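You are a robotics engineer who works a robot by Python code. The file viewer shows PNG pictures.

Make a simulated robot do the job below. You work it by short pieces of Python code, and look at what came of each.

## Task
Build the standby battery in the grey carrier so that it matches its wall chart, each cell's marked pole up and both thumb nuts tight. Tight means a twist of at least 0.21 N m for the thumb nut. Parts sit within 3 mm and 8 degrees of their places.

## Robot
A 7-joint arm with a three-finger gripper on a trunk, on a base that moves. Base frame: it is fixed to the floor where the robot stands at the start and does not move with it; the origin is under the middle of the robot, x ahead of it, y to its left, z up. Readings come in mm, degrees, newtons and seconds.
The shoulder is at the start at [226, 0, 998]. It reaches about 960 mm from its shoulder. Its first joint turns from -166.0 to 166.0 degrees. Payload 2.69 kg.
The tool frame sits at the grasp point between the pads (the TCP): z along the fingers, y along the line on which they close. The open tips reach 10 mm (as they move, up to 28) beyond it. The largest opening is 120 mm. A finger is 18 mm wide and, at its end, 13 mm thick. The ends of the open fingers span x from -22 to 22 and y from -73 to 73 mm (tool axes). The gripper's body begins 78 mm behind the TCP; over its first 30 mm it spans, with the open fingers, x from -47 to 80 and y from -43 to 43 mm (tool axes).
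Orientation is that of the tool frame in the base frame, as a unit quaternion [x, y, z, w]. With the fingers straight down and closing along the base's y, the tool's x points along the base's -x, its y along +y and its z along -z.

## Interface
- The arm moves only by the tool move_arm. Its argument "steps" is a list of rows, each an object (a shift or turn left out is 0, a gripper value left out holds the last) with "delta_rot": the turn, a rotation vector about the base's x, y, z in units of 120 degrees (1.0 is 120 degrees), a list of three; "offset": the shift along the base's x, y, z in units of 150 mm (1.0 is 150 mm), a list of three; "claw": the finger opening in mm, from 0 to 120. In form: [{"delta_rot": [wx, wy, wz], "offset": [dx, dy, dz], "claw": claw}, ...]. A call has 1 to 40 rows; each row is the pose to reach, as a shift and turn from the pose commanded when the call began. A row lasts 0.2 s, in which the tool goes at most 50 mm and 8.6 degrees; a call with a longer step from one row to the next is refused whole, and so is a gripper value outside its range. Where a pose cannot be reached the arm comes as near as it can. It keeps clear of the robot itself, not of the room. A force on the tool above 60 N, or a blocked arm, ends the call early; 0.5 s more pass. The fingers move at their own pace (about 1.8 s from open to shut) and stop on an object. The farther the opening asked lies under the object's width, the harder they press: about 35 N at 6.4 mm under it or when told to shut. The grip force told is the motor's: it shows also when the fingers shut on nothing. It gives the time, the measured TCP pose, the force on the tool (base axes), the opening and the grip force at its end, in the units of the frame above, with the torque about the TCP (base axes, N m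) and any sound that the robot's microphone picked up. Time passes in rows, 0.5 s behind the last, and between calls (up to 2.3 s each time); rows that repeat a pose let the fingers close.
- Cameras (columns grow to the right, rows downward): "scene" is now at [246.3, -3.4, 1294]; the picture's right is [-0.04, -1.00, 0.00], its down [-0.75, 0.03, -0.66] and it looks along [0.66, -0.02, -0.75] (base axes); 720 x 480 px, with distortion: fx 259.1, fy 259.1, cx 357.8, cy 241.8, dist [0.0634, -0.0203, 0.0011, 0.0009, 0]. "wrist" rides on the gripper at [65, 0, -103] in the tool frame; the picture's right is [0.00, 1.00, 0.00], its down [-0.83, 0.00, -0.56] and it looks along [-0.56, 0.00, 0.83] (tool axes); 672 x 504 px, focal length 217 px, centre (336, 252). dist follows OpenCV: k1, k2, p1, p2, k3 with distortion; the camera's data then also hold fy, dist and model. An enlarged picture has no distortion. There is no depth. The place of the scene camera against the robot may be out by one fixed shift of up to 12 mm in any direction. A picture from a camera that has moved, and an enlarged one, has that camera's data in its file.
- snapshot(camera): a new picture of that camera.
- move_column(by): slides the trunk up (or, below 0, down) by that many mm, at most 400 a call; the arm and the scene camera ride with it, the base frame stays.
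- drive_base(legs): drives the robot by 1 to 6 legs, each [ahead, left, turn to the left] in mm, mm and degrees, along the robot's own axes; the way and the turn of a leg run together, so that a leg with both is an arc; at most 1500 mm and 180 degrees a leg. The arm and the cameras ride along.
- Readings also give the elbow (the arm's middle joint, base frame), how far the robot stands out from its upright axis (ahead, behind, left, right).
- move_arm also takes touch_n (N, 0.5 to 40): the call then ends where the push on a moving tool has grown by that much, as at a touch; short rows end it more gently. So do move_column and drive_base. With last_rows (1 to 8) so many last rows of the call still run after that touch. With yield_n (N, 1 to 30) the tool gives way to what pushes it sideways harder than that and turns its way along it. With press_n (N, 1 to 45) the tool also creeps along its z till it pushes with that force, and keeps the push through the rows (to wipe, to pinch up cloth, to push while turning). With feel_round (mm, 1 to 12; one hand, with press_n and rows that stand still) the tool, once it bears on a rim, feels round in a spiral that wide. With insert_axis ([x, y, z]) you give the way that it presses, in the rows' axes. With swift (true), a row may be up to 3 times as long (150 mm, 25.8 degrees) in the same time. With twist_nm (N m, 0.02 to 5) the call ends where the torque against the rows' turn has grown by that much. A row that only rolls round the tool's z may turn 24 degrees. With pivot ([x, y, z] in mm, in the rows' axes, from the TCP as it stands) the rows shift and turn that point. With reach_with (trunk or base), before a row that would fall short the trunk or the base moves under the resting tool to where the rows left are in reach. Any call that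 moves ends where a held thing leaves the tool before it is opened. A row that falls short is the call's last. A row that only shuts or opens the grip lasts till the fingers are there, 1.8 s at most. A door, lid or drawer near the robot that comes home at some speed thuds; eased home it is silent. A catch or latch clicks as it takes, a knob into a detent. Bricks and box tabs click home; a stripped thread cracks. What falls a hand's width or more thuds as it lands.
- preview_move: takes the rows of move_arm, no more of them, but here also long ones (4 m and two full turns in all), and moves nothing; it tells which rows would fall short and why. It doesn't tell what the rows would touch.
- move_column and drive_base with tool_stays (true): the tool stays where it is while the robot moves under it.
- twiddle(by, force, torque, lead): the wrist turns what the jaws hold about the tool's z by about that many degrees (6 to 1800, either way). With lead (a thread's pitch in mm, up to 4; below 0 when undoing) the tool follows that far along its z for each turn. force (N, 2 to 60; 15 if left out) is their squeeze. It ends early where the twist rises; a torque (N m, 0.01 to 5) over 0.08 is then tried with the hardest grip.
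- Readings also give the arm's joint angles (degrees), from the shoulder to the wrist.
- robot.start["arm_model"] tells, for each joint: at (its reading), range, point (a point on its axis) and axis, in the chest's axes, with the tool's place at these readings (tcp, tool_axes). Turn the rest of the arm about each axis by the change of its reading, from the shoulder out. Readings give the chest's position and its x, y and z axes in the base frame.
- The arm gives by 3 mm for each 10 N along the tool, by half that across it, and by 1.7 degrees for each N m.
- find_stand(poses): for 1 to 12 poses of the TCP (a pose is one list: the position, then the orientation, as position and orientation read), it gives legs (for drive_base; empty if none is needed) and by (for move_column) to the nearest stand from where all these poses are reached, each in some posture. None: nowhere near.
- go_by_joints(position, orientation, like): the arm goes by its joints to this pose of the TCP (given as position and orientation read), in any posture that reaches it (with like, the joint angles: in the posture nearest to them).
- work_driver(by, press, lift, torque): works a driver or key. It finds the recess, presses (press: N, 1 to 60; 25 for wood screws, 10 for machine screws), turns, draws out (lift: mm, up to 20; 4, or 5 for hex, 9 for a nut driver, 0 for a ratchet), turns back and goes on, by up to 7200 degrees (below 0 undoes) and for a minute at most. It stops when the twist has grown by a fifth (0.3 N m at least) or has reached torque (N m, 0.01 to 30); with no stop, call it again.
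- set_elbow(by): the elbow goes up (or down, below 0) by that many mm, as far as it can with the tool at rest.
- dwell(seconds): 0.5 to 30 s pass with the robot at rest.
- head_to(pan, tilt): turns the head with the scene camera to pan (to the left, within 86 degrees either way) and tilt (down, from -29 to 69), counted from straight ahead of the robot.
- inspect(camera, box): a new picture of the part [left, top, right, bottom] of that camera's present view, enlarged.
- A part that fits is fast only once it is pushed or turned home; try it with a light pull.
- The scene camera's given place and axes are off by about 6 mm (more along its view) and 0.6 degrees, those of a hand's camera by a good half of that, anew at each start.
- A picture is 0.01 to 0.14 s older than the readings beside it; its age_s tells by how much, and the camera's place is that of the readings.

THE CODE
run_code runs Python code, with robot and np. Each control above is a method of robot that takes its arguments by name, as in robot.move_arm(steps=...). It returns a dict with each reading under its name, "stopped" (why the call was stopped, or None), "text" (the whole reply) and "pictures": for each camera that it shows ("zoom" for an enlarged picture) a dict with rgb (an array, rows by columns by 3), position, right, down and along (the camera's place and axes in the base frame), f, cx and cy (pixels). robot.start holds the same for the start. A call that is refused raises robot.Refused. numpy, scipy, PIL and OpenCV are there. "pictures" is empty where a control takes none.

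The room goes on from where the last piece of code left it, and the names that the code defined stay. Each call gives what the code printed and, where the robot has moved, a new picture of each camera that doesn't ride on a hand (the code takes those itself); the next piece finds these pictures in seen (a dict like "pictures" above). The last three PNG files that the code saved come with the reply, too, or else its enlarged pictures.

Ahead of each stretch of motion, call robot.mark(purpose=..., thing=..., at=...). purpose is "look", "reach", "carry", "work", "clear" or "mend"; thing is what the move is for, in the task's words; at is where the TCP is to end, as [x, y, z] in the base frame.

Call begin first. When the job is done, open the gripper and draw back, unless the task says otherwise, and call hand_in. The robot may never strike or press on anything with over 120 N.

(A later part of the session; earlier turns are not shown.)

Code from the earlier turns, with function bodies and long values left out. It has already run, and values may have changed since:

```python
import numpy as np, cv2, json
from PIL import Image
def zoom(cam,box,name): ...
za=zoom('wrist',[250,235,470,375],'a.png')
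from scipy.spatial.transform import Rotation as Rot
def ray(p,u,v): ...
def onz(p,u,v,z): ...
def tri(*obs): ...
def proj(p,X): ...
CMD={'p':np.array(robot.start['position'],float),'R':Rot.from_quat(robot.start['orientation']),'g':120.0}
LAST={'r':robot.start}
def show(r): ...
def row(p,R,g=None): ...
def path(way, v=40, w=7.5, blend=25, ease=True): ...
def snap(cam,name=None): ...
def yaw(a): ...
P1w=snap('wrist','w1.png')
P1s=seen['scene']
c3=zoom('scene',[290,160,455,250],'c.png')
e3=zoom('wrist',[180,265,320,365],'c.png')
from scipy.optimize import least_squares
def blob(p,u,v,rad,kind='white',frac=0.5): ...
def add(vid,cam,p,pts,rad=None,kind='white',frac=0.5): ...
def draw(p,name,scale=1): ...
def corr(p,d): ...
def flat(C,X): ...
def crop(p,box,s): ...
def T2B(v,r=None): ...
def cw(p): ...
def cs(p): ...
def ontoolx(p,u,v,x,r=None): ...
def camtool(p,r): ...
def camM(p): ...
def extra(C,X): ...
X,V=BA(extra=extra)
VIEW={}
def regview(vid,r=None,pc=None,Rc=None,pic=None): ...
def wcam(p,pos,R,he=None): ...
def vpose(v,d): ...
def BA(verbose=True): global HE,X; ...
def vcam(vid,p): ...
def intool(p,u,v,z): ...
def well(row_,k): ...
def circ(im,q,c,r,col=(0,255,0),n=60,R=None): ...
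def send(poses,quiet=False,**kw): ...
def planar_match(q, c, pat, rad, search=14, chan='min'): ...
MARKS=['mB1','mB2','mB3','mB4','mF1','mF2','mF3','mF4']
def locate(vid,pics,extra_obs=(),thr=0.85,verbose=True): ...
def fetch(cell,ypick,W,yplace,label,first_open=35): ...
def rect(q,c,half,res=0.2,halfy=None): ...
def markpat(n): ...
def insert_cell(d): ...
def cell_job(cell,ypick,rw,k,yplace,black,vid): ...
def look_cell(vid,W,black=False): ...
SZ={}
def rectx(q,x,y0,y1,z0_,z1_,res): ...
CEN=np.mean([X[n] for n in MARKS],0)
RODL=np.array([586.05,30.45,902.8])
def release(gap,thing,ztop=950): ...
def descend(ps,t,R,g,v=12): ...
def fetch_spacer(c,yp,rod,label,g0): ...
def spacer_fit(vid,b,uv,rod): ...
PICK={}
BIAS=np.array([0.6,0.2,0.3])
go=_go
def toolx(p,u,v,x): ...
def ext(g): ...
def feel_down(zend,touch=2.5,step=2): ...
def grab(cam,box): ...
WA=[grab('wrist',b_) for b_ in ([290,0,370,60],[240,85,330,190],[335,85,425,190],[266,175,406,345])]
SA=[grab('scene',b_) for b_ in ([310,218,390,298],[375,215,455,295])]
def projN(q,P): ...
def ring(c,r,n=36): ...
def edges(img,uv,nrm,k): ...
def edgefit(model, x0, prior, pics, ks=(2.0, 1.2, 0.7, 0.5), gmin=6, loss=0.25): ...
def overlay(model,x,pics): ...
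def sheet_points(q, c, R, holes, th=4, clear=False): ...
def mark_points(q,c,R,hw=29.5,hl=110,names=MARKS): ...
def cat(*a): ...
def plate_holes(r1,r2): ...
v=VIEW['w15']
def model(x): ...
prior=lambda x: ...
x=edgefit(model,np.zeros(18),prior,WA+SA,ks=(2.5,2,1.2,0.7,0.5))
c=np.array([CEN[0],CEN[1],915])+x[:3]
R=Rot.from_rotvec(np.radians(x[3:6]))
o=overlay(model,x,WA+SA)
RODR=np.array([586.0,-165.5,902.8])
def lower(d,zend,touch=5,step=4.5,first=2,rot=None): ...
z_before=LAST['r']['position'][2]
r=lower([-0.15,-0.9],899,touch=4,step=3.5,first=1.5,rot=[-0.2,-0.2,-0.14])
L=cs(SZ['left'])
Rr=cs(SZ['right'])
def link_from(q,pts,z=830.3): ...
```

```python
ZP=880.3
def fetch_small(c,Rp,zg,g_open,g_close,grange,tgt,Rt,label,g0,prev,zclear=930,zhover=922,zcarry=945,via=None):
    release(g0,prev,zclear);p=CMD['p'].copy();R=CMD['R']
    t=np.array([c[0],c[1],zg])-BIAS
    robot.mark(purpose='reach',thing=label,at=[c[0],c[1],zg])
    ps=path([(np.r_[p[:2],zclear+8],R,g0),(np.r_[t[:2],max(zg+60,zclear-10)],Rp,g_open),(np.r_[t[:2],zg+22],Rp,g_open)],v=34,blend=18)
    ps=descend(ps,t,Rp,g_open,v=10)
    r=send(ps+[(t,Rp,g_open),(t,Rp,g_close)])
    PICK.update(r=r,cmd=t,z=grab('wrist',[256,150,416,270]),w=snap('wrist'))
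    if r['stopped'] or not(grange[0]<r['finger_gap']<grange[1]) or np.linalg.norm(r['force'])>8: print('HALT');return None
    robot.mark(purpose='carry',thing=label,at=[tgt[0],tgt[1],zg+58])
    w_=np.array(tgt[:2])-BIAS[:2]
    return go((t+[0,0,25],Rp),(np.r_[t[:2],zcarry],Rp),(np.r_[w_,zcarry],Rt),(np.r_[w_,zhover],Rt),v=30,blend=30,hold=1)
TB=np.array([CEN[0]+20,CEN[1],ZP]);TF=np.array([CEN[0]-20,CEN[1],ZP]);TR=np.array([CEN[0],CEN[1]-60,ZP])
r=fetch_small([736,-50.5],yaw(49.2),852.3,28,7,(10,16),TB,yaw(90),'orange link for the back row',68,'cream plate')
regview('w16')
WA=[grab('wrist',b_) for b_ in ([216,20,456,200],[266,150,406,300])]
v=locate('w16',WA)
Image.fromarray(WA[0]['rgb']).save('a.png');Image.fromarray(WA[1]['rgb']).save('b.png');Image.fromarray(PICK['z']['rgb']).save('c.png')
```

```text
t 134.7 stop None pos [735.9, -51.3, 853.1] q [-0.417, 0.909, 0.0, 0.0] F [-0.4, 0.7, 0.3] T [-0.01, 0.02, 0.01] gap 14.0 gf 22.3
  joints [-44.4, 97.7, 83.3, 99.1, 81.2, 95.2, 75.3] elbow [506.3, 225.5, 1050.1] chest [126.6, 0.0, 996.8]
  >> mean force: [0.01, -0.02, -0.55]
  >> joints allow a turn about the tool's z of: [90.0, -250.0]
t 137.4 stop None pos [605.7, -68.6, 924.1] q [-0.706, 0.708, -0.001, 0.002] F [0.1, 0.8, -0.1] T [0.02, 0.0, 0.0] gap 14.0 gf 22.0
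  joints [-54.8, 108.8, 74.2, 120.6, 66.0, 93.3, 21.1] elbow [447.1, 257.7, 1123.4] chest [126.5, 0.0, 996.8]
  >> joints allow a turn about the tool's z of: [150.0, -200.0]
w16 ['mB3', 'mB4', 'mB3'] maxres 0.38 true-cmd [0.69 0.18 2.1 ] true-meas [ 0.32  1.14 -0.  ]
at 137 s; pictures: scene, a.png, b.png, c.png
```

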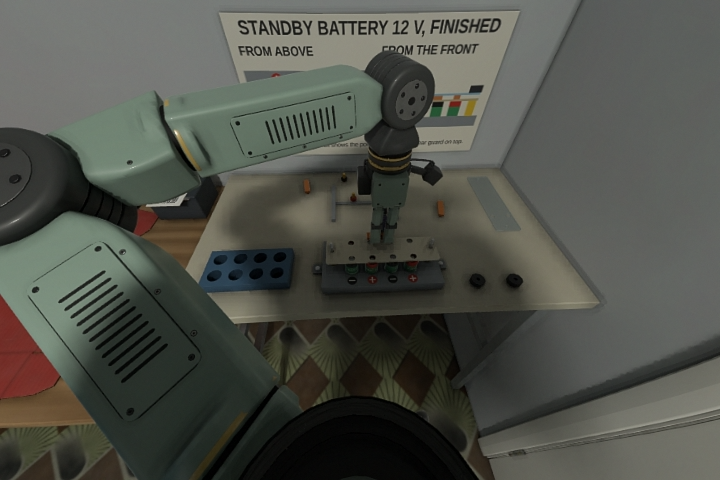

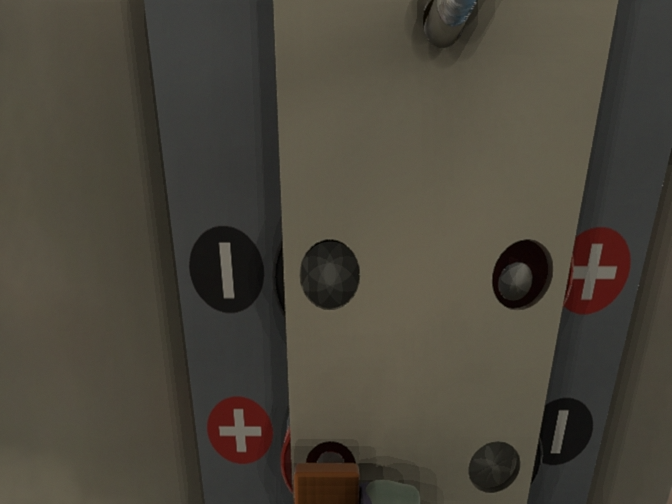

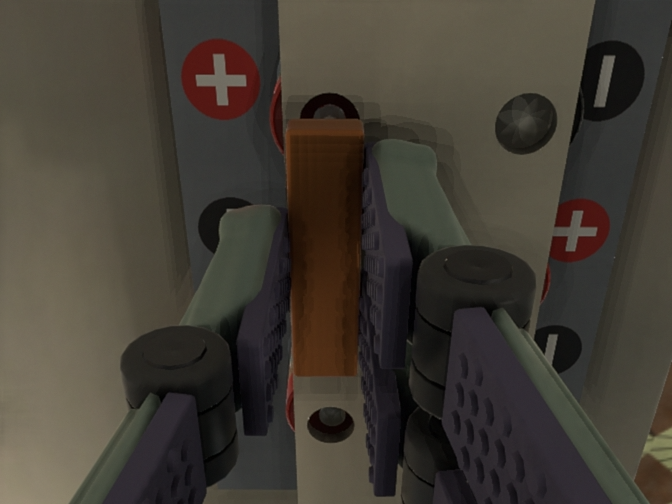

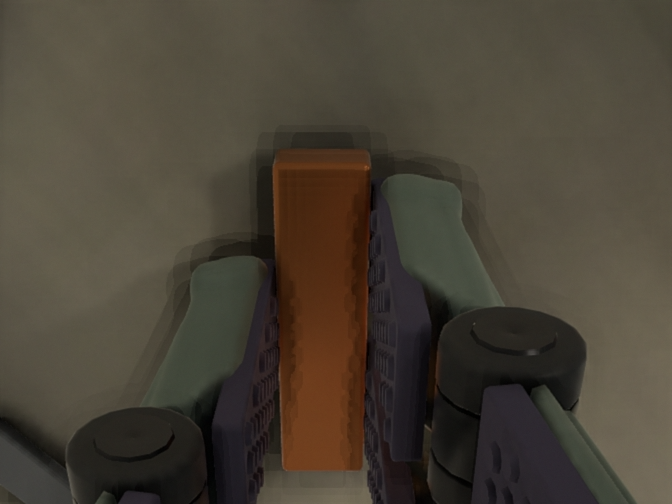

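```python
PL=np.zeros(4)
def plate_pose(x): return np.array([CEN[0]+x[0],CEN[1]+x[1],ZP+x[3]]),Rot.from_euler('z',x[2],degrees=True)
def plate_view(vid,pics,holes,marks,sig=(0.6,0.6,0.3,0.5),scene=(),sholes=()):
    global PL
    v=VIEW[vid]
    def model(x):
        c,R=plate_pose(x[6:10]);tp,tR=vpose(v,x[:6]);out=[]
        for p in list(pics)+list(scene):
            if any(p is s for s in scene): q=cs(p);q['position']=q['position']+x[10:13];hs,ms=sholes,MARKS[4:]
            else: q=wcam(p,tp,tR);hs,ms=holes,marks
            P,T=map(np.vstack,zip(*[ring([hx,hy,0],6.27) for hx,hy in hs]))
            out.append((q,*cat((c+R.apply(P),R.apply(T),np.ones(len(P),bool)),mark_points(q,c,R,hw=33,names=ms))))
        return out
    prior=lambda x:np.r_[x[:6]/np.array([1,1,1,.15,.15,.15]),(x[6:10]-PL)/np.array(sig),x[10:]]
    x0=np.r_[np.zeros(6),PL,0,0,0]
    if 'p' in v: x0[:3]=v['p']-vpose(v,np.zeros(6))[0]
    x=edgefit(model,x0,prior,list(pics)+list(scene),ks=(2,1.2,0.7,0.5))
    v['p'],v['R']=vpose(v,x[:6]);PL=x[6:10].copy()
    print(vid,'true-cmd',(v['p']-v['pc']).round(2),np.degrees((v['R']*v['Rc'].inv()).as_rotvec()).round(2),'true-meas',(v['p']-v['pm']).round(2),'plate',PL.round(2))
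    return overlay(model,x,list(pics)+list(scene))
def link_in_tool(p,z0=22.8):
    q=wcam(p,np.zeros(3),Rot.identity())
    def model(x):
        c=np.array([x[0],x[1],z0+x[2]]);R=Rot.from_euler('z',x[3],degrees=True)
        s=np.linspace(-5,5,14);l=np.linspace(20,26,10);l2=np.linspace(-26,-10,10)
        P=np.vstack([np.c_[26.8+0*s,s,7.8+0*s],np.c_[-26.75+0*s,s,0.3+0*s],np.c_[l,6.9+x[4]+0*l,0.5+0*l],np.c_[l,-6.9-x[4]+0*l,0.5+0*l],np.c_[l2,6.9+x[4]+0*l,0.5+0*l],np.c_[l2,-6.9-x[4]+0*l,0.5+0*l]])
        T=np.vstack([np.tile([0,1.,0],(28,1)),np.tile([1.,0,0],(40,1))])
        return [(q,c+R.apply(P),R.apply(T),np.ones(len(P),bool))]
    pr=lambda x:x/np.array([4,1,1.5,1,0.3])
    x=edgefit(model,np.zeros(5),pr,[p],ks=(3,2,1,0.5))
    print('link in tool',x.round(2));return np.array([x[0],x[1],z0+x[2]]),x[3],overlay(model,x,[p])[0]
o=plate_view('w16',WA,[(20,-60),(-20,-60),(-20,-20)],['mB4','mF4','mB3','mF3'])
lc,la,im=link_in_tool(WA[1])
Image.fromarray(np.hstack([o[0],im])).save('a.png')
c,R=plate_pose(PL);v=VIEW['w16']
d=c+R.apply([20,0,8])-(v['p']+v['R'].apply(lc));print('d',d)
ax=(v['R']*Rot.from_euler('z',la,degrees=True)).apply([-1,0,0]);dyaw=90+PL[2]-np.degrees(np.arctan2(ax[1],ax[0]));print(dyaw)
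```

```text
edges used [217, 90] median res mm 0.05322555327881608
w16 true-cmd [0.82 0.71 1.4 ] [-0.21 -0.16 -0.19] true-meas [ 0.45  1.67 -0.7 ] plate [-0.22 -0.3   0.06 -1.13]
edges used [68] median res mm 0.06923654372474691
link in tool [-1.03 -0.21  0.19  0.18  0.34]
d [ -0.71842322  -1.74124305 -13.23613967]
0.4367803364133209
at 137 s; pictures: a.png
```

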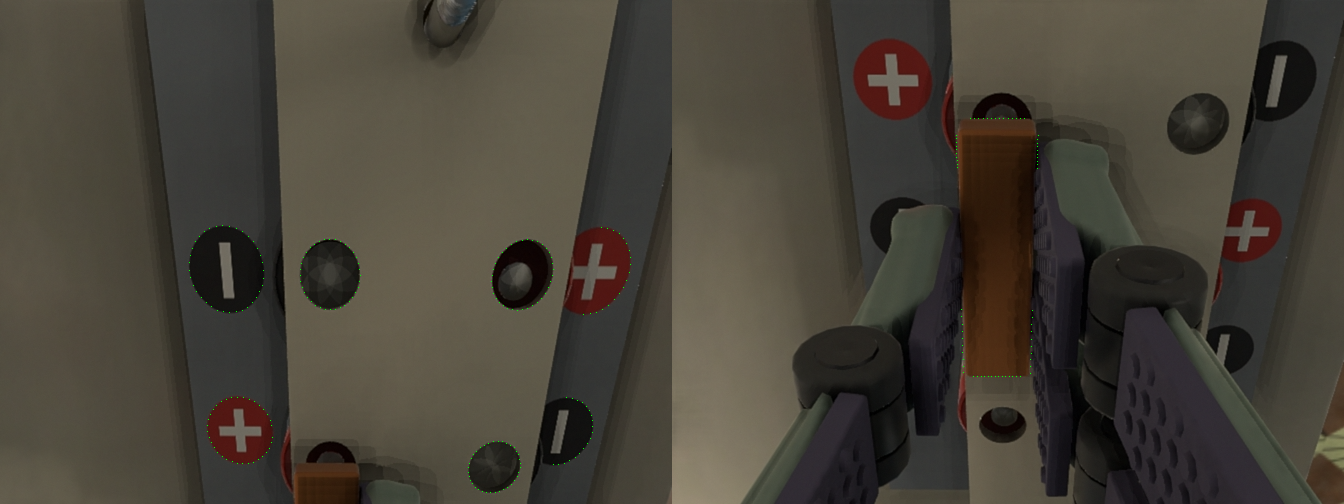

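```python
def seat(d,dyaw=0,touch=4):
    zb=LAST['r']['position'][2]
    r=lower(d,CMD['p'][2]+d[2]-4,touch=touch,step=2.5,first=2,rot=[0,0,dyaw])
    print('went down',round(zb-r['position'][2],1),'of',round(-d[2],1));return r
r=seat(d,dyaw)
regview('w17')
WA=[grab('wrist',b_) for b_ in ([216,20,456,200],[266,150,406,300])]
v=locate('w17',WA)
o=plate_view('w17',WA,[(20,-60),(-20,-60),(-20,-20)],['mB4','mF4','mB3','mF3'])
lc,la,im=link_in_tool(WA[1])
c,R=plate_pose(PL);print('left',c+R.apply([20,0,8])-(v['p']+v['R'].apply(lc)))
Image.fromarray(np.hstack([o[0],im])).save('a.png')
```

```text
t 139.4 stop stopped in row 8: the force on the tool changed by as much as was asked; the commanded pose now lies on the row's line, as far along as the tool got pos [607.4, -68.7, 909.7] q [0.71, -0.704, 0.001, 0.0] F [-0.3, -0.2, 0.4] T [-0.04, -0.03, 0.0] gap 14.0 gf 21.8
  joints [-54.6, 108.2, 75.7, 121.5, 67.2, 92.0, 20.0] elbow [450.8, 256.4, 1118.5] chest [126.5, 0.0, 996.8]
  >> joints allow a turn about the tool's z of: [160.0, -200.0]
  >> stopped in row 8: the force on the tool changed by as much as was asked; the commanded pose now lies on the row's line, as far along as the tool got
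went down 14.4 of 13.2
w17 ['mB4', 'mB3'] maxres 0.54 true-cmd [ 0.93 -0.09  0.8 ] true-meas [-1.86 -0.77  0.8 ]
edges used [191, 86] median res mm 0.045446115892280245
w17 true-cmd [0.93 0.18 0.37] [-0.16 -0.09 -0.05] true-meas [-1.86 -0.5   0.37] plate [-0.14 -0.31  0.05 -0.73]
edges used [68] median res mm 0.06314793960274967
link in tool [-1.36 -0.18  0.72  0.14  0.25]
left [0.03499227 0.16735931 1.01065747]
at 140 s; pictures: scene, a.png
```

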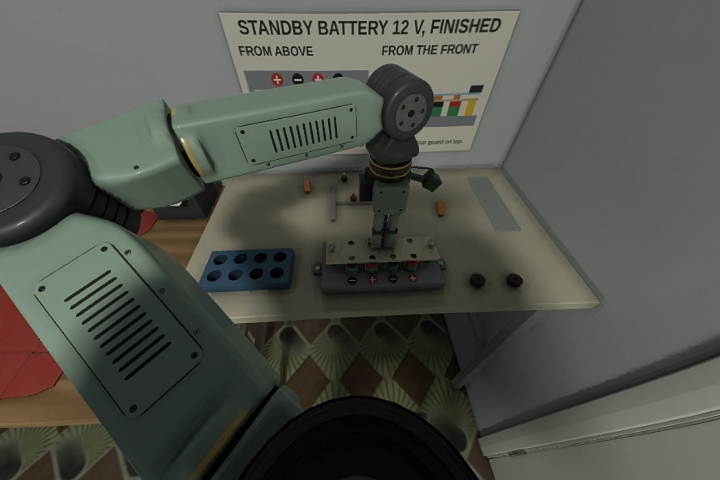

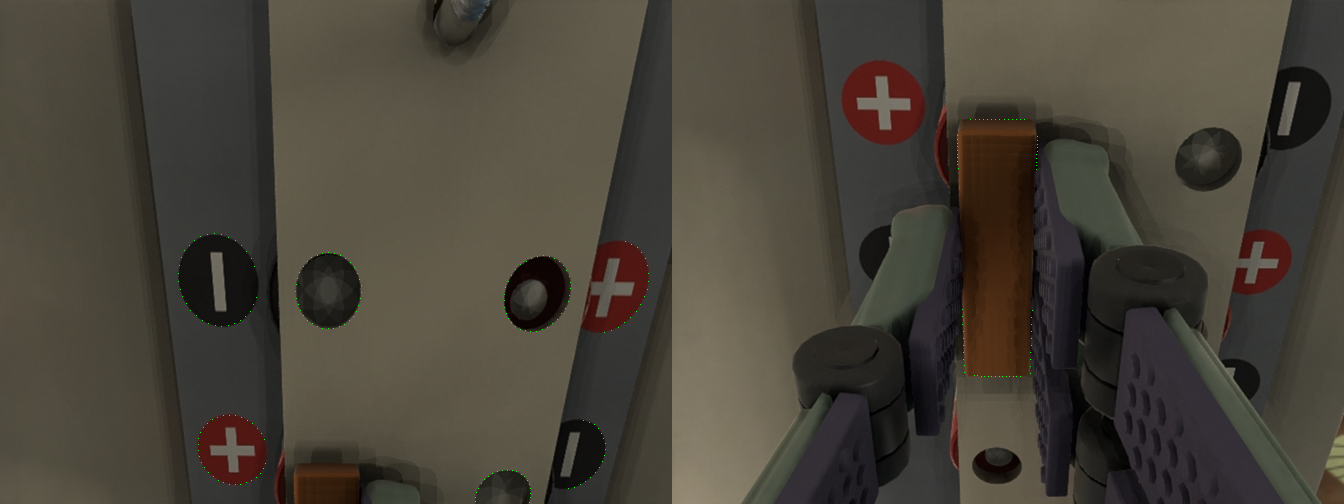

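```python
print(robot.preview_move(steps=[row([873,108,852],yaw(8.5))])['text'])
BIAS=np.array([0.6,0.3,0.8])
r=fetch_small([873.3,108.2],yaw(8.5),852.5,28,7,(10,16),TF,yaw(90),'orange link for the front row',24,'orange link')
if r:
    regview('w18')
    WA=[grab('wrist',b_) for b_ in ([216,20,456,200],[266,150,406,300])]
    v=locate('w18',WA)
    o=plate_view('w18',WA,[(20,-60),(-20,-60)],['mB4','mF4','mF3'],sig=(.3,.3,.15,.3))
    lc,la,im=link_in_tool(WA[1])
    Image.fromarray(np.hstack([o[0],im])).save('a.png')
    c,R=plate_pose(PL);v=VIEW['w18']
    d=c+R.apply([-20,0,8])-(v['p']+v['R'].apply(lc));print('d',d)
    ax=(v['R']*Rot.from_euler('z',la,degrees=True)).apply([-1,0,0]);dyaw=90+PL[2]-np.degrees(np.arctan2(ax[1],ax[0]));print(dyaw)
Image.fromarray(PICK['w']['rgb']).save('b.png')
```

```text
every row is in reach
t 145.0 stop None pos [874.1, 107.6, 850.1] q [-0.074, 0.997, 0.0, 0.0] F [0.4, 0.3, 0.6] T [-0.03, 0.0, -0.01] gap 14.0 gf 24.3
  joints [-39.0, 96.8, 86.4, 58.6, 85.9, 96.7, 151.4] elbow [523.5, 200.0, 1040.6] chest [126.6, 0.0, 996.5]
  >> mean force: [0.0, 0.0, 0.03]
  >> joints allow a turn about the tool's z of: [20.0, -320.0]
t 148.8 stop None pos [564.9, -66.9, 921.1] q [-0.707, 0.707, 0.0, 0.002] F [0.5, -0.1, -0.6] T [0.0, 0.01, 0.0] gap 14.0 gf 24.1
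  joints [-57.5, 107.3, 70.6, 128.0, 64.7, 93.9, 15.6] elbow [435.0, 266.9, 1116.7] chest [124.9, 0.6, 998.6]
  >> joints allow a turn about the tool's z of: [160.0, -190.0]
w18 ['mF3', 'mF4', 'mB1', 'mB2', 'mF3'] maxres 0.81 true-cmd [-1.11  0.42 -0.54] true-meas [-0.68 -0.42  0.36]
edges used [161, 36] median res mm 0.039875460557110366
w18 true-cmd [-1.05  0.5  -0.85] [ 0.04 -0.1  -0.03] true-meas [-0.62 -0.34  0.05] plate [-0.04 -0.47  0.06 -1.27]
edges used [68] median res mm 0.028836813018897227
link in tool [-0.57 -0.26 -2.56  0.1   0.13]
d [  1.31843705  -1.27920823 -13.88945232]
0.19631262847426
at 149 s; pictures: scene, a.png, b.png
```

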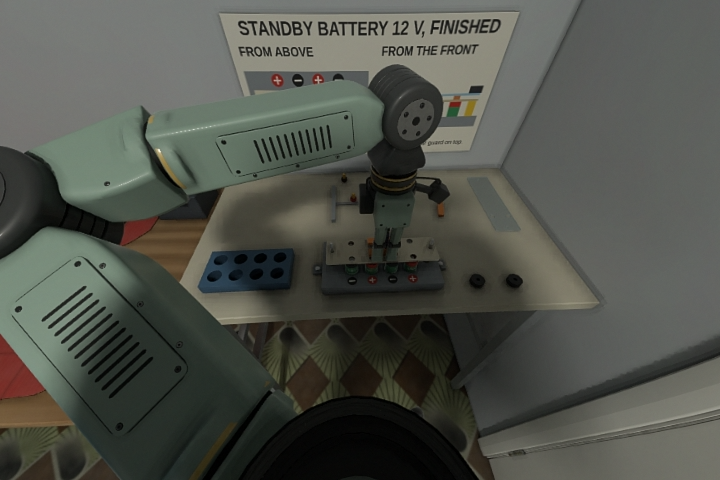

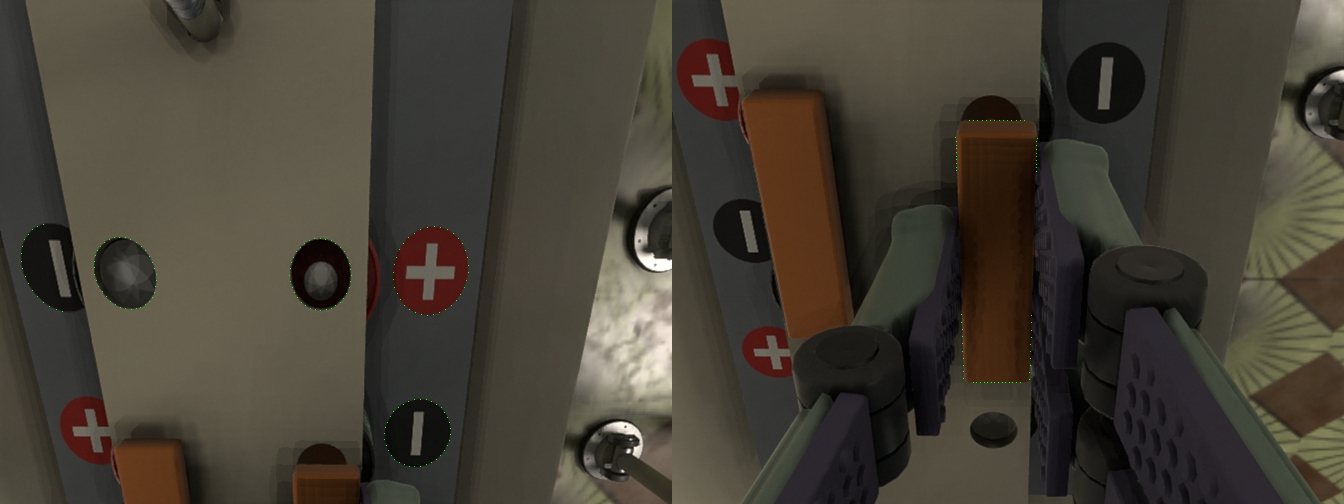

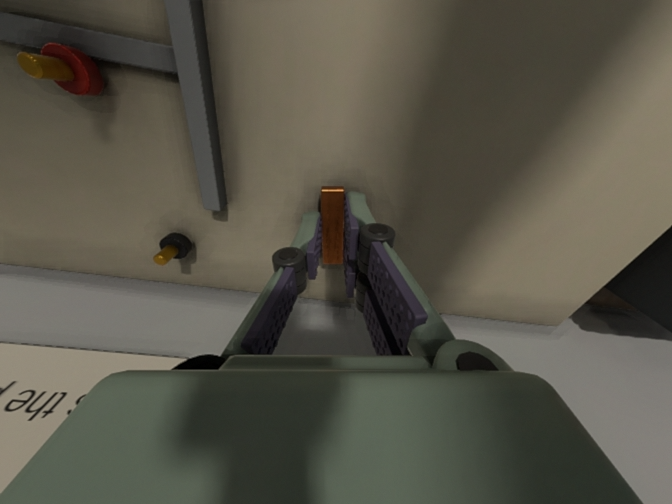

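```python
PICK3=dict(PICK)
r=seat(d,dyaw)
regview('w19')
WA=[grab('wrist',b_) for b_ in ([216,20,456,200],[266,150,406,300])]
v=locate('w19',WA)
o=plate_view('w19',WA,[(20,-60),(-20,-60)],['mB4','mF4','mF3'],sig=(.3,.3,.15,.3))
lc,la,im=link_in_tool(WA[1],z0=20.3)
c,R=plate_pose(PL);print('left',c+R.apply([-20,0,8])-(v['p']+v['R'].apply(lc)))
Image.fromarray(np.hstack([o[0],im])).save('a.png')
# terminals from the picture taken at the last pick
rr=PICK3['r'];q=wcam(PICK3['w'],np.array(rr['position'])+[-0.6,0,0.5],Rot.from_quat(rr['orientation']))
print('red',tri((q,27,64),(L,466,227),(vcam('w1',e3),141,289)),'black',tri((q,158,260),(L,392,72),(vcam('w1',e3),267,431)))
print('crossbar',[onz(q,*uv,824).round(1) for uv in ((130,38),(128,61),(128,67))])
Image.fromarray(cv2.resize(PICK3['w']['rgb'][0:130,0:190],None,fx=4,fy=4,interpolation=cv2.INTER_CUBIC)).save('b.png')
```

```text
t 150.8 stop stopped in row 7: the force on the tool changed by as much as was asked; the commanded pose now lies on the row's line, as far along as the tool got pos [566.7, -68.7, 906.9] q [-0.706, 0.708, -0.001, 0.002] F [-0.3, -0.3, 0.5] T [0.0, 0.02, -0.01] gap 14.0 gf 23.9
  joints [-57.0, 106.7, 72.4, 128.6, 66.3, 92.8, 15.4] elbow [440.3, 267.2, 1111.3] chest [125.0, 0.6, 998.4]
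  >> joints allow a turn about the tool's z of: [160.0, -190.0]
  >> stopped in row 7: the force on the tool changed by as much as was asked; the commanded pose now lies on the row's line, as far along as the tool got
went down 14.2 of 13.9
w19 ['mF4', 'mB2', 'mF3'] maxres 0.71 true-cmd [-0.47 -0.07  2.01] true-meas [-0.53 -0.4   2.01]
edges used [161, 36] median res mm 0.037368247592703546
w19 true-cmd [-0.42  0.1   1.58] [-0.09 -0.13 -0.31] true-meas [-0.48 -0.22  1.58] plate [-0.03 -0.47  0.03 -1.27]
edges used [68] median res mm 0.054367839146544424
link in tool [-0.74 -0.26  0.22  0.14  0.17]
left [-0.63321489  0.29039951 -0.9194412 ]
red (array([812.6, -21.2, 844.4]), [0.1, 0.2, 0.2]) black (array([904. ,   1.8, 844.3]), [0.5, 0.2, 0.7])
crossbar [array([796.9,   6.5, 824. ]), array([805.2,   2.8, 824. ]), array([807.5,   2. , 824. ])]
at 151 s; pictures: scene, a.png, b.png
```

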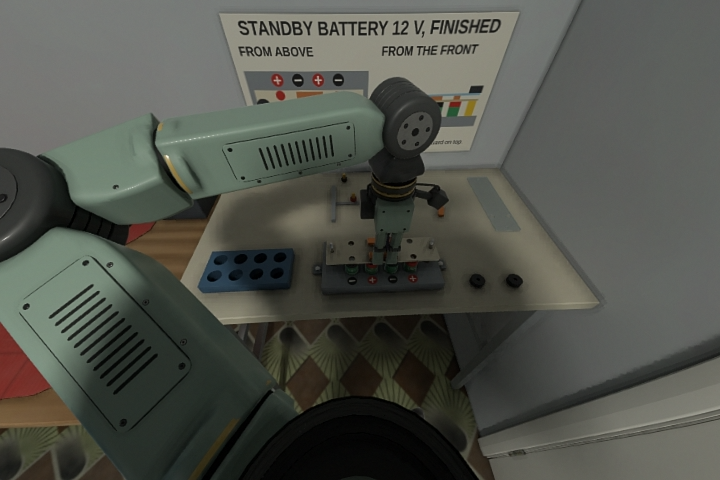

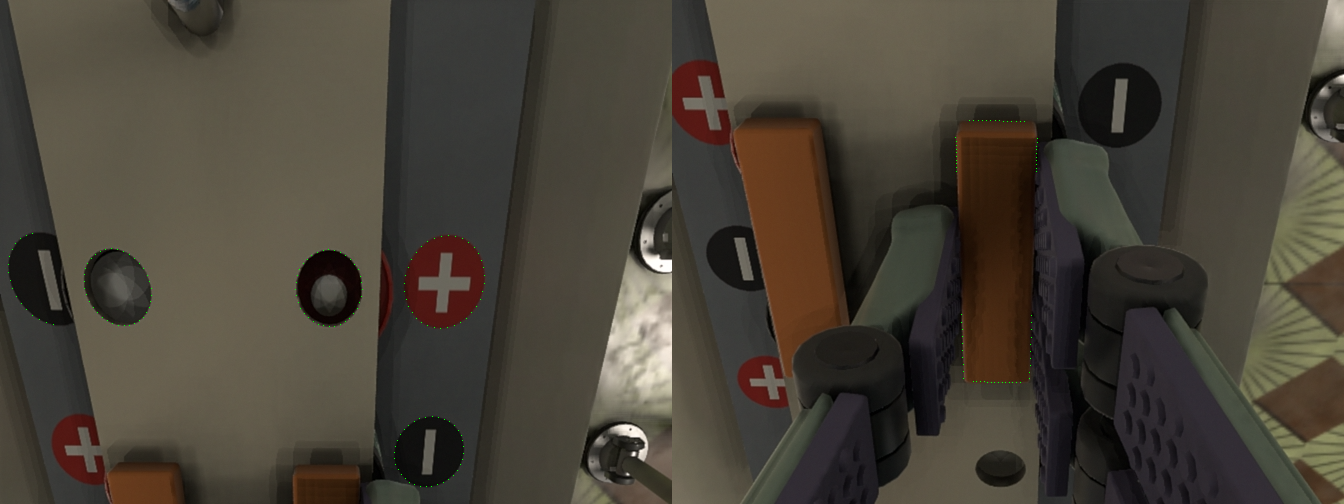

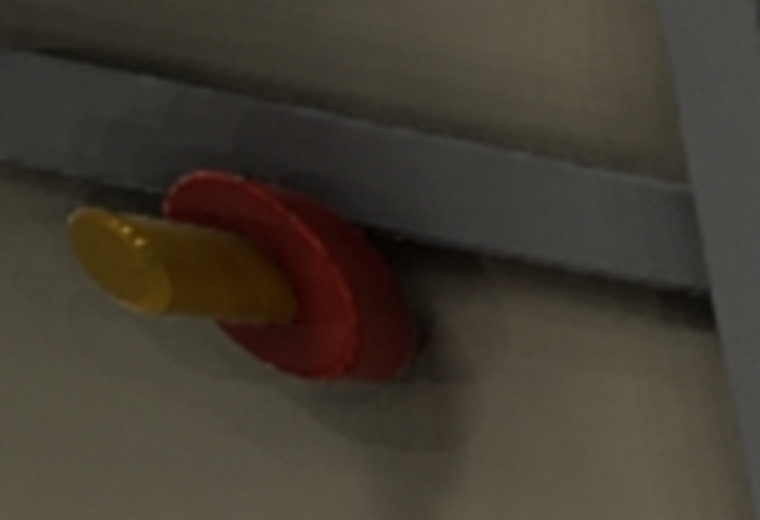

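```python
print(robot.preview_move(steps=[row([761,-246,852],yaw(-12.6)),row([586,-127,910],yaw(0))])['text'])
BIAS=np.array([0.2,0.2,0.6])
r=fetch_small([761.1,-245.9],yaw(-12.6),853,28,7,(10,16),TR,yaw(0),'orange link for the right end',24,'orange link',zclear=940)
if r:
    regview('w20')
    WA=[grab('wrist',b_) for b_ in ([286,70,586,295],[266,150,406,300])]
    v=locate('w20',WA)
    lc,la,im=link_in_tool(WA[1],z0=22)
    Image.fromarray(np.hstack([WA[0]['rgb'],im])).save('a.png')
```

```text
every row is in reach
t 157.2 stop None pos [761.4, -245.9, 852.1] q [0.111, 0.994, 0.001, -0.001] F [0.5, 0.0, 0.5] T [-0.03, 0.02, -0.02] gap 13.9 gf 21.4
  joints [-15.8, 97.3, 85.4, 80.1, 83.5, 96.0, 127.7] elbow [577.9, 63.3, 1047.6] chest [125.0, 0.6, 998.9]
  >> mean force: [-0.04, 0.23, -0.12]
  >> joints allow a turn about the tool's z of: [40.0, -310.0]
t 160.1 stop None pos [586.5, -128.5, 921.9] q [0.002, 1.0, 0.003, 0.001] F [-0.8, -1.0, -0.3] T [-0.01, -0.05, -0.02] gap 13.9 gf 21.5
  joints [-43.4, 102.4, 70.9, 121.4, 69.5, 99.5, 98.5] elbow [502.1, 216.1, 1085.4] chest [124.9, 0.6, 998.9]
  >> joints allow a turn about the tool's z of: [70.0, -280.0]
w20 ['mF1', 'mF2', 'mF3', 'mF4'] maxres 0.65 true-cmd [ 0.74 -0.51  1.65] true-meas [-0.04  0.35  1.75]
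edges used [68] median res mm 0.053485006831490184
link in tool [ 0.47 -0.21 -0.67  0.12  0.03]
at 160 s; pictures: scene, a.png
```

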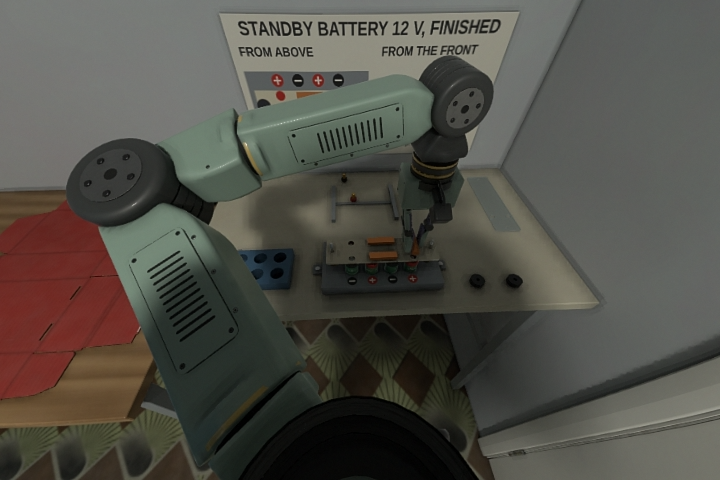

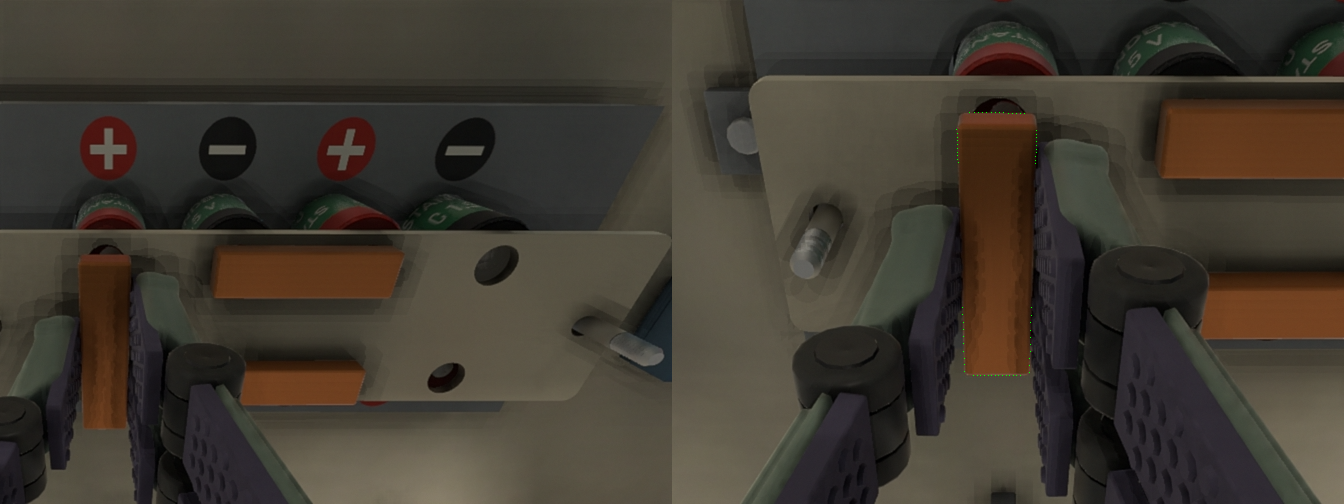

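```python
o=plate_view('w20',WA[:1],[(20,60),(-20,60)],MARKS[4:],sig=(.3,.3,.15,.3))
c,R=plate_pose(PL);v=VIEW['w20']
d=c+R.apply([0,-60,8])-(v['p']+v['R'].apply(lc));print('d',d)
ax=(v['R']*Rot.from_euler('z',la,degrees=True)).apply([-1,0,0]);dyaw=PL[2]-np.degrees(np.arctan2(ax[1],ax[0]));print(dyaw)
def box_pts(c,R,hx,hy,h):
    P=[];s=np.linspace(-1,1,30)
    for z in (0,h):
        for sg in (-1,1): P+=[np.c_[hx*s,sg*hy+0*s,z+0*s],np.c_[sg*hx+0*s[::2],hy*s[::2],z+0*s[::2]]]
    return c+R.apply(np.vstack(P))
def dots(p,q,P,col=(0,255,0),im=None):
    im=p['rgb'].copy() if im is None else im
    for u,v_ in projN(q,P):
        if 0<=u<im.shape[1]-1 and 0<=v_<im.shape[0]-1: im[int(round(v_)),int(round(u))]=col
    return im
P=np.vstack([box_pts(c+R.apply([sx*20,0,0]),R,7,27,8) for sx in (-1,1)])
s1=grab('scene',[345,225,425,280]);w1=grab('wrist',[365,165,485,255])
Image.fromarray(dots(s1,cs(s1),P)).save('a.png');Image.fromarray(dots(w1,vcam('w20',w1),P)).save('b.png')
```

```text
edges used [216] median res mm 0.05749324583729823
w20 true-cmd [ 0.81 -1.    1.02] [ 0.61 -0.08 -0.14] true-meas [ 0.04 -0.14  1.12] plate [ 1.04 -0.37 -0.01 -1.18]
d [  0.85628009   0.80970014 -14.56645045]
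0.24885320464658425
at 160 s; pictures: a.png, b.png
```

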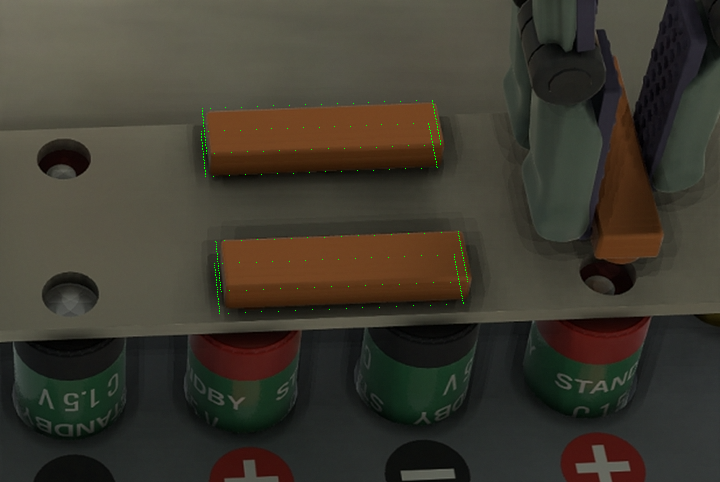

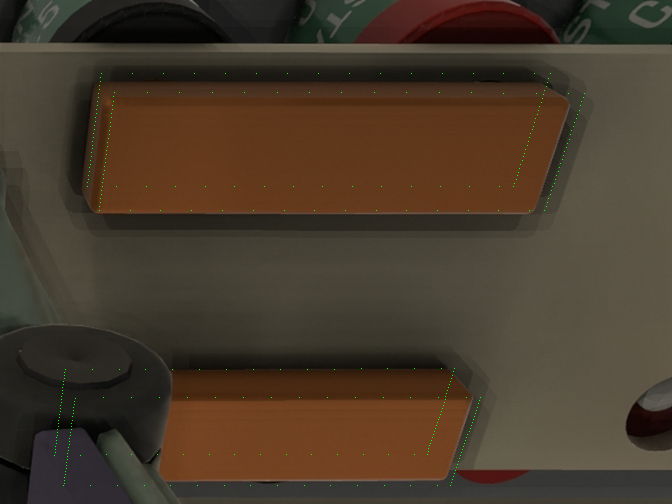

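```python
s2=grab('scene',[325,228,425,295])
o=plate_view('w20',WA[:1],[(20,60),(-20,60)],MARKS[4:],sig=(.7,.7,.2,.3),scene=[s2],sholes=[(20,60),(-20,60),(-20,-60)])
c,R=plate_pose(PL);v=VIEW['w20']
d=c+R.apply([0,-60,8])-(v['p']+v['R'].apply(lc));print('d',d)
ax=(v['R']*Rot.from_euler('z',la,degrees=True)).apply([-1,0,0]);dyaw=PL[2]-np.degrees(np.arctan2(ax[1],ax[0]));print(dyaw)
Image.fromarray(o[1]).save('a.png')
w1=grab('wrist',[306,160,366,205]);Image.fromarray(dots(w1,vcam('w20',w1),ring(c+R.apply([-20,-60,0]),6.27,120)[0])).save('b.png')
```

```text
edges used [216, 241] median res mm 0.03739968981728526
w20 true-cmd [ 0.8  -1.07  0.95] [ 0.65 -0.08 -0.14] true-meas [ 0.03 -0.21  1.05] plate [ 0.92 -0.63 -0.03 -0.89]
d [  0.71499226   0.60977078 -14.20983581]
0.2294313718581128
at 160 s; pictures: a.png, b.png
```

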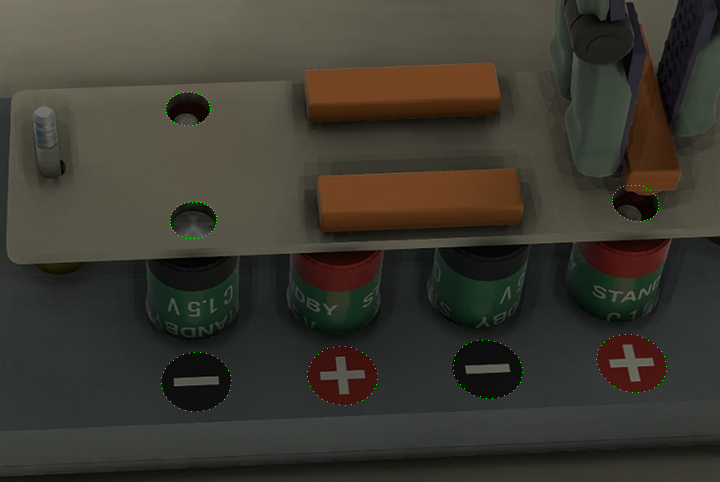

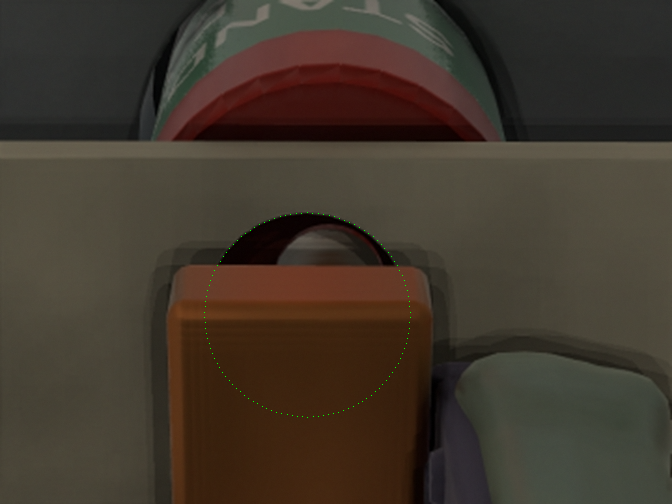

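```python
CMD['R']=Rot.from_euler('x',0.45,degrees=True)*CMD['R']
zb=LAST['r']['position'][2]
r=lower(d+[0,0.2,0],CMD['p'][2]+d[2]-4,touch=4,step=2.5,first=2,rot=[-0.45,0,dyaw])
print('went down',zb-r['position'][2],'of',-d[2])
regview('w21')
WA=[grab('wrist',b_) for b_ in ([286,70,586,295],[266,150,406,300])]
v=locate('w21',WA)
o=plate_view('w21',WA[:1],[(20,60),(-20,60)],MARKS[4:],sig=(.5,.5,.15,.3))
lc,la,im=link_in_tool(WA[1],z0=21.3)
c,R=plate_pose(PL);print('left',c+R.apply([0,-60,8])-(v['p']+v['R'].apply(lc)))
s1=zoom('scene',[360,225,440,280],'a.png')
```

```text
t 162.2 stop stopped in row 8: the force on the tool changed by as much as was asked; the commanded pose now lies on the row's line, as far along as the tool got pos [587.4, -126.5, 907.5] q [-0.003, 1.0, -0.006, 0.001] F [-0.2, 1.1, 1.0] T [0.01, 0.01, 0.04] gap 13.9 gf 21.2
  joints [-44.3, 100.9, 72.1, 122.6, 71.0, 98.1, 98.2] elbow [501.4, 222.0, 1078.4] chest [125.0, 0.6, 998.8]
  >> joints allow a turn about the tool's z of: [70.0, -280.0]
  >> stopped in row 8: the force on the tool changed by as much as was asked; the commanded pose now lies on the row's line, as far along as the tool got
went down 14.399999999999977 of 14.209835810486652
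w21 ['mF1', 'mF2', 'mF3', 'mF4'] maxres 0.72 true-cmd [ 0.38 -0.12  1.45] true-meas [-0.58 -0.45  1.45]
edges used [216] median res mm 0.0580379183213672
w21 true-cmd [ 0.56 -0.13  1.52] [-0.33  0.06  0.11] true-meas [-0.4  -0.46  1.52] plate [ 0.84 -0.48  0.01 -0.88]
edges used [68] median res mm 0.0420764524813064
link in tool [ 0.43 -0.21  0.06  0.27  0.11]
left [ 0.23859396 -0.63331472 -0.24955762]
at 162 s; pictures: scene, a.png
```

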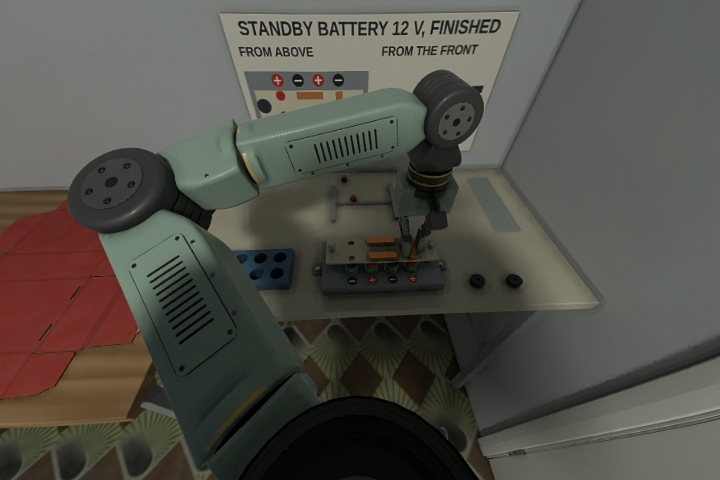

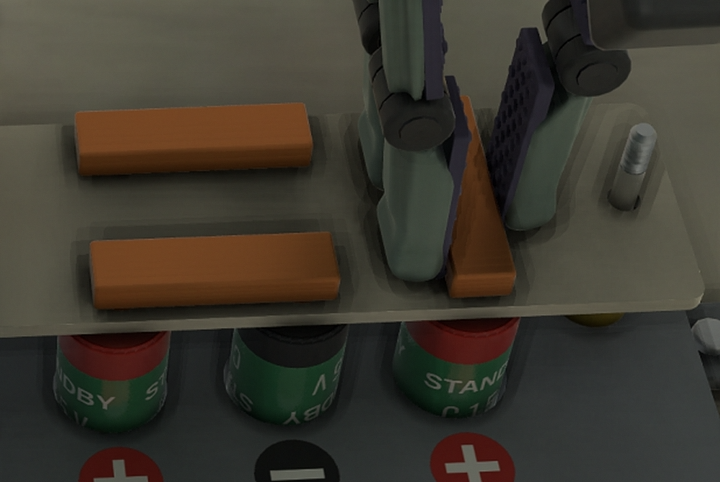

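```python
CMD['R']=Rot.from_euler('x',-0.45,degrees=True)*CMD['R']
RED=np.array([812.3,-21.3]);BLK=np.array([903.8,1.8])
release(24,'orange link');p=CMD['p'].copy();R=CMD['R']
robot.mark(purpose='reach',thing='red terminal',at=[RED[0],RED[1],854])
t=np.r_[RED,864]-BIAS
ps=path([(np.r_[p[:2],945],R,24),(np.r_[t[:2],925],yaw(0),30),(np.r_[t[:2],885],yaw(0),30)],v=34,blend=18)
ps=descend(ps,t,yaw(0),30,v=10)
r=send(ps+[ps[-1]])
regview('w22')
b=zoom('wrist',[286,165,386,255],'b.png');s1=zoom('scene',[325,170,385,215],'a.png')
```

```text
t 166.3 stop None pos [813.2, -20.4, 865.0] q [0.003, 1.0, 0.0, 0.0] F [-0.1, -0.7, 0.5] T [0.0, 0.03, 0.02] gap 29.5 gf 0.1
  joints [-38.7, 99.2, 85.8, 80.3, 81.6, 95.8, 137.9] elbow [524.2, 195.3, 1059.1] chest [125.0, 0.6, 998.8]
  >> joints allow a turn about the tool's z of: [30.0, -320.0]
at 166 s; pictures: scene, b.png, a.png
```

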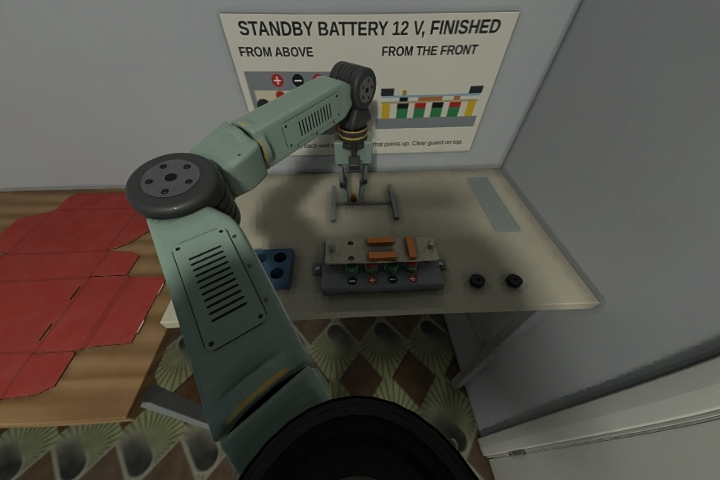

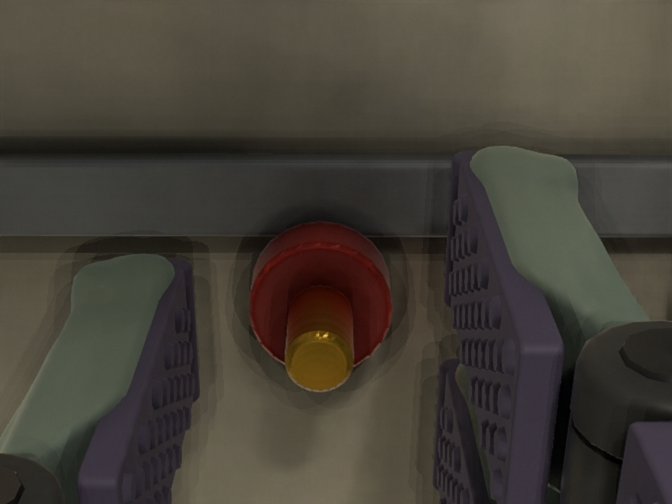

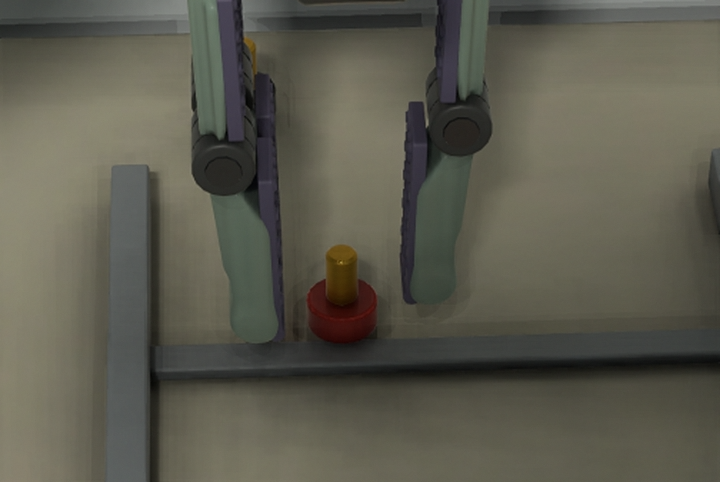

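```python
zt=r['position'][2]+0.7
top=intool(b,319,364,zt-844.3);col=intool(b,320,309,zt-830.5);print(top,col)
q0=wcam(b,np.zeros(3),Rot.identity())
im=dots(b,q0,np.vstack([ring(col,9,100)[0],ring(col+[0,0,8],9,100)[0],ring(top,4,50)[0]]));Image.fromarray(im).save('c.png')
m=(top+col)/2
t=CMD['p']+CMD['R'].apply([m[0],m[1],0])+[0,0,854.2-zt]
ps=path([(t,yaw(0),30)],v=6,ease=False)
r=send(ps+[(t,yaw(0),30),(t,yaw(0),11)])
PICK.update(r=r,z=grab('wrist',[286,165,386,255]),w=snap('wrist'))
if 14<r['finger_gap']<19 and np.linalg.norm(r['force'])<8:
    c,R=plate_pose(PL);H=c+R.apply([20,60,0])
    robot.mark(purpose='carry',thing='red terminal',at=[H[0],H[1],911])
    w_=H[:2]-BIAS[:2]
    r=go((t+[0,0,25],yaw(0)),(np.r_[t[:2],940],yaw(0)),(np.r_[w_,945],yaw(0)),(np.r_[w_,923],yaw(0)),v=30,blend=30,hold=1)
    regview('w23')
    WA=[grab('wrist',b_) for b_ in ([96,70,396,295],[286,165,386,255])]
    v=locate('w23',WA)
    Image.fromarray(WA[0]['rgb']).save('a.png');Image.fromarray(WA[1]['rgb']).save('b.png')
```

```text
[-0.61036983  0.05679986 21.4       ] [-1.61214306e-01  1.43468999e-03  3.52000000e+01]
t 168.0 stop None pos [812.7, -20.8, 852.5] q [0.003, 1.0, 0.0, 0.0] F [0.0, 0.2, -0.2] T [-0.01, 0.0, -0.02] gap 17.2 gf 25.5
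  joints [-38.8, 98.3, 86.4, 80.7, 82.2, 94.9, 137.7] elbow [523.7, 194.2, 1053.3] chest [125.0, 0.6, 998.8]
  >> mean force: [-0.13, -0.12, -0.02]
  >> joints allow a turn about the tool's z of: [30.0, -320.0]
t 170.9 stop None pos [608.0, -8.2, 922.8] q [0.003, 1.0, 0.0, 0.0] F [0.2, -0.5, -0.2] T [-0.04, 0.02, -0.03] gap 17.2 gf 25.5
  joints [-62.2, 103.0, 71.0, 121.3, 68.7, 98.8, 117.2] elbow [419.3, 290.3, 1090.2] chest [124.9, 0.6, 998.9]
  >> joints allow a turn about the tool's z of: [60.0, -290.0]
w23 ['mF1', 'mF2', 'mF3', 'mF4'] maxres 0.9 true-cmd [ 0.47 -0.38  1.82] true-meas [-0.98 -0.3   2.02]
at 171 s; pictures: scene, c.png, a.png, b.png
```

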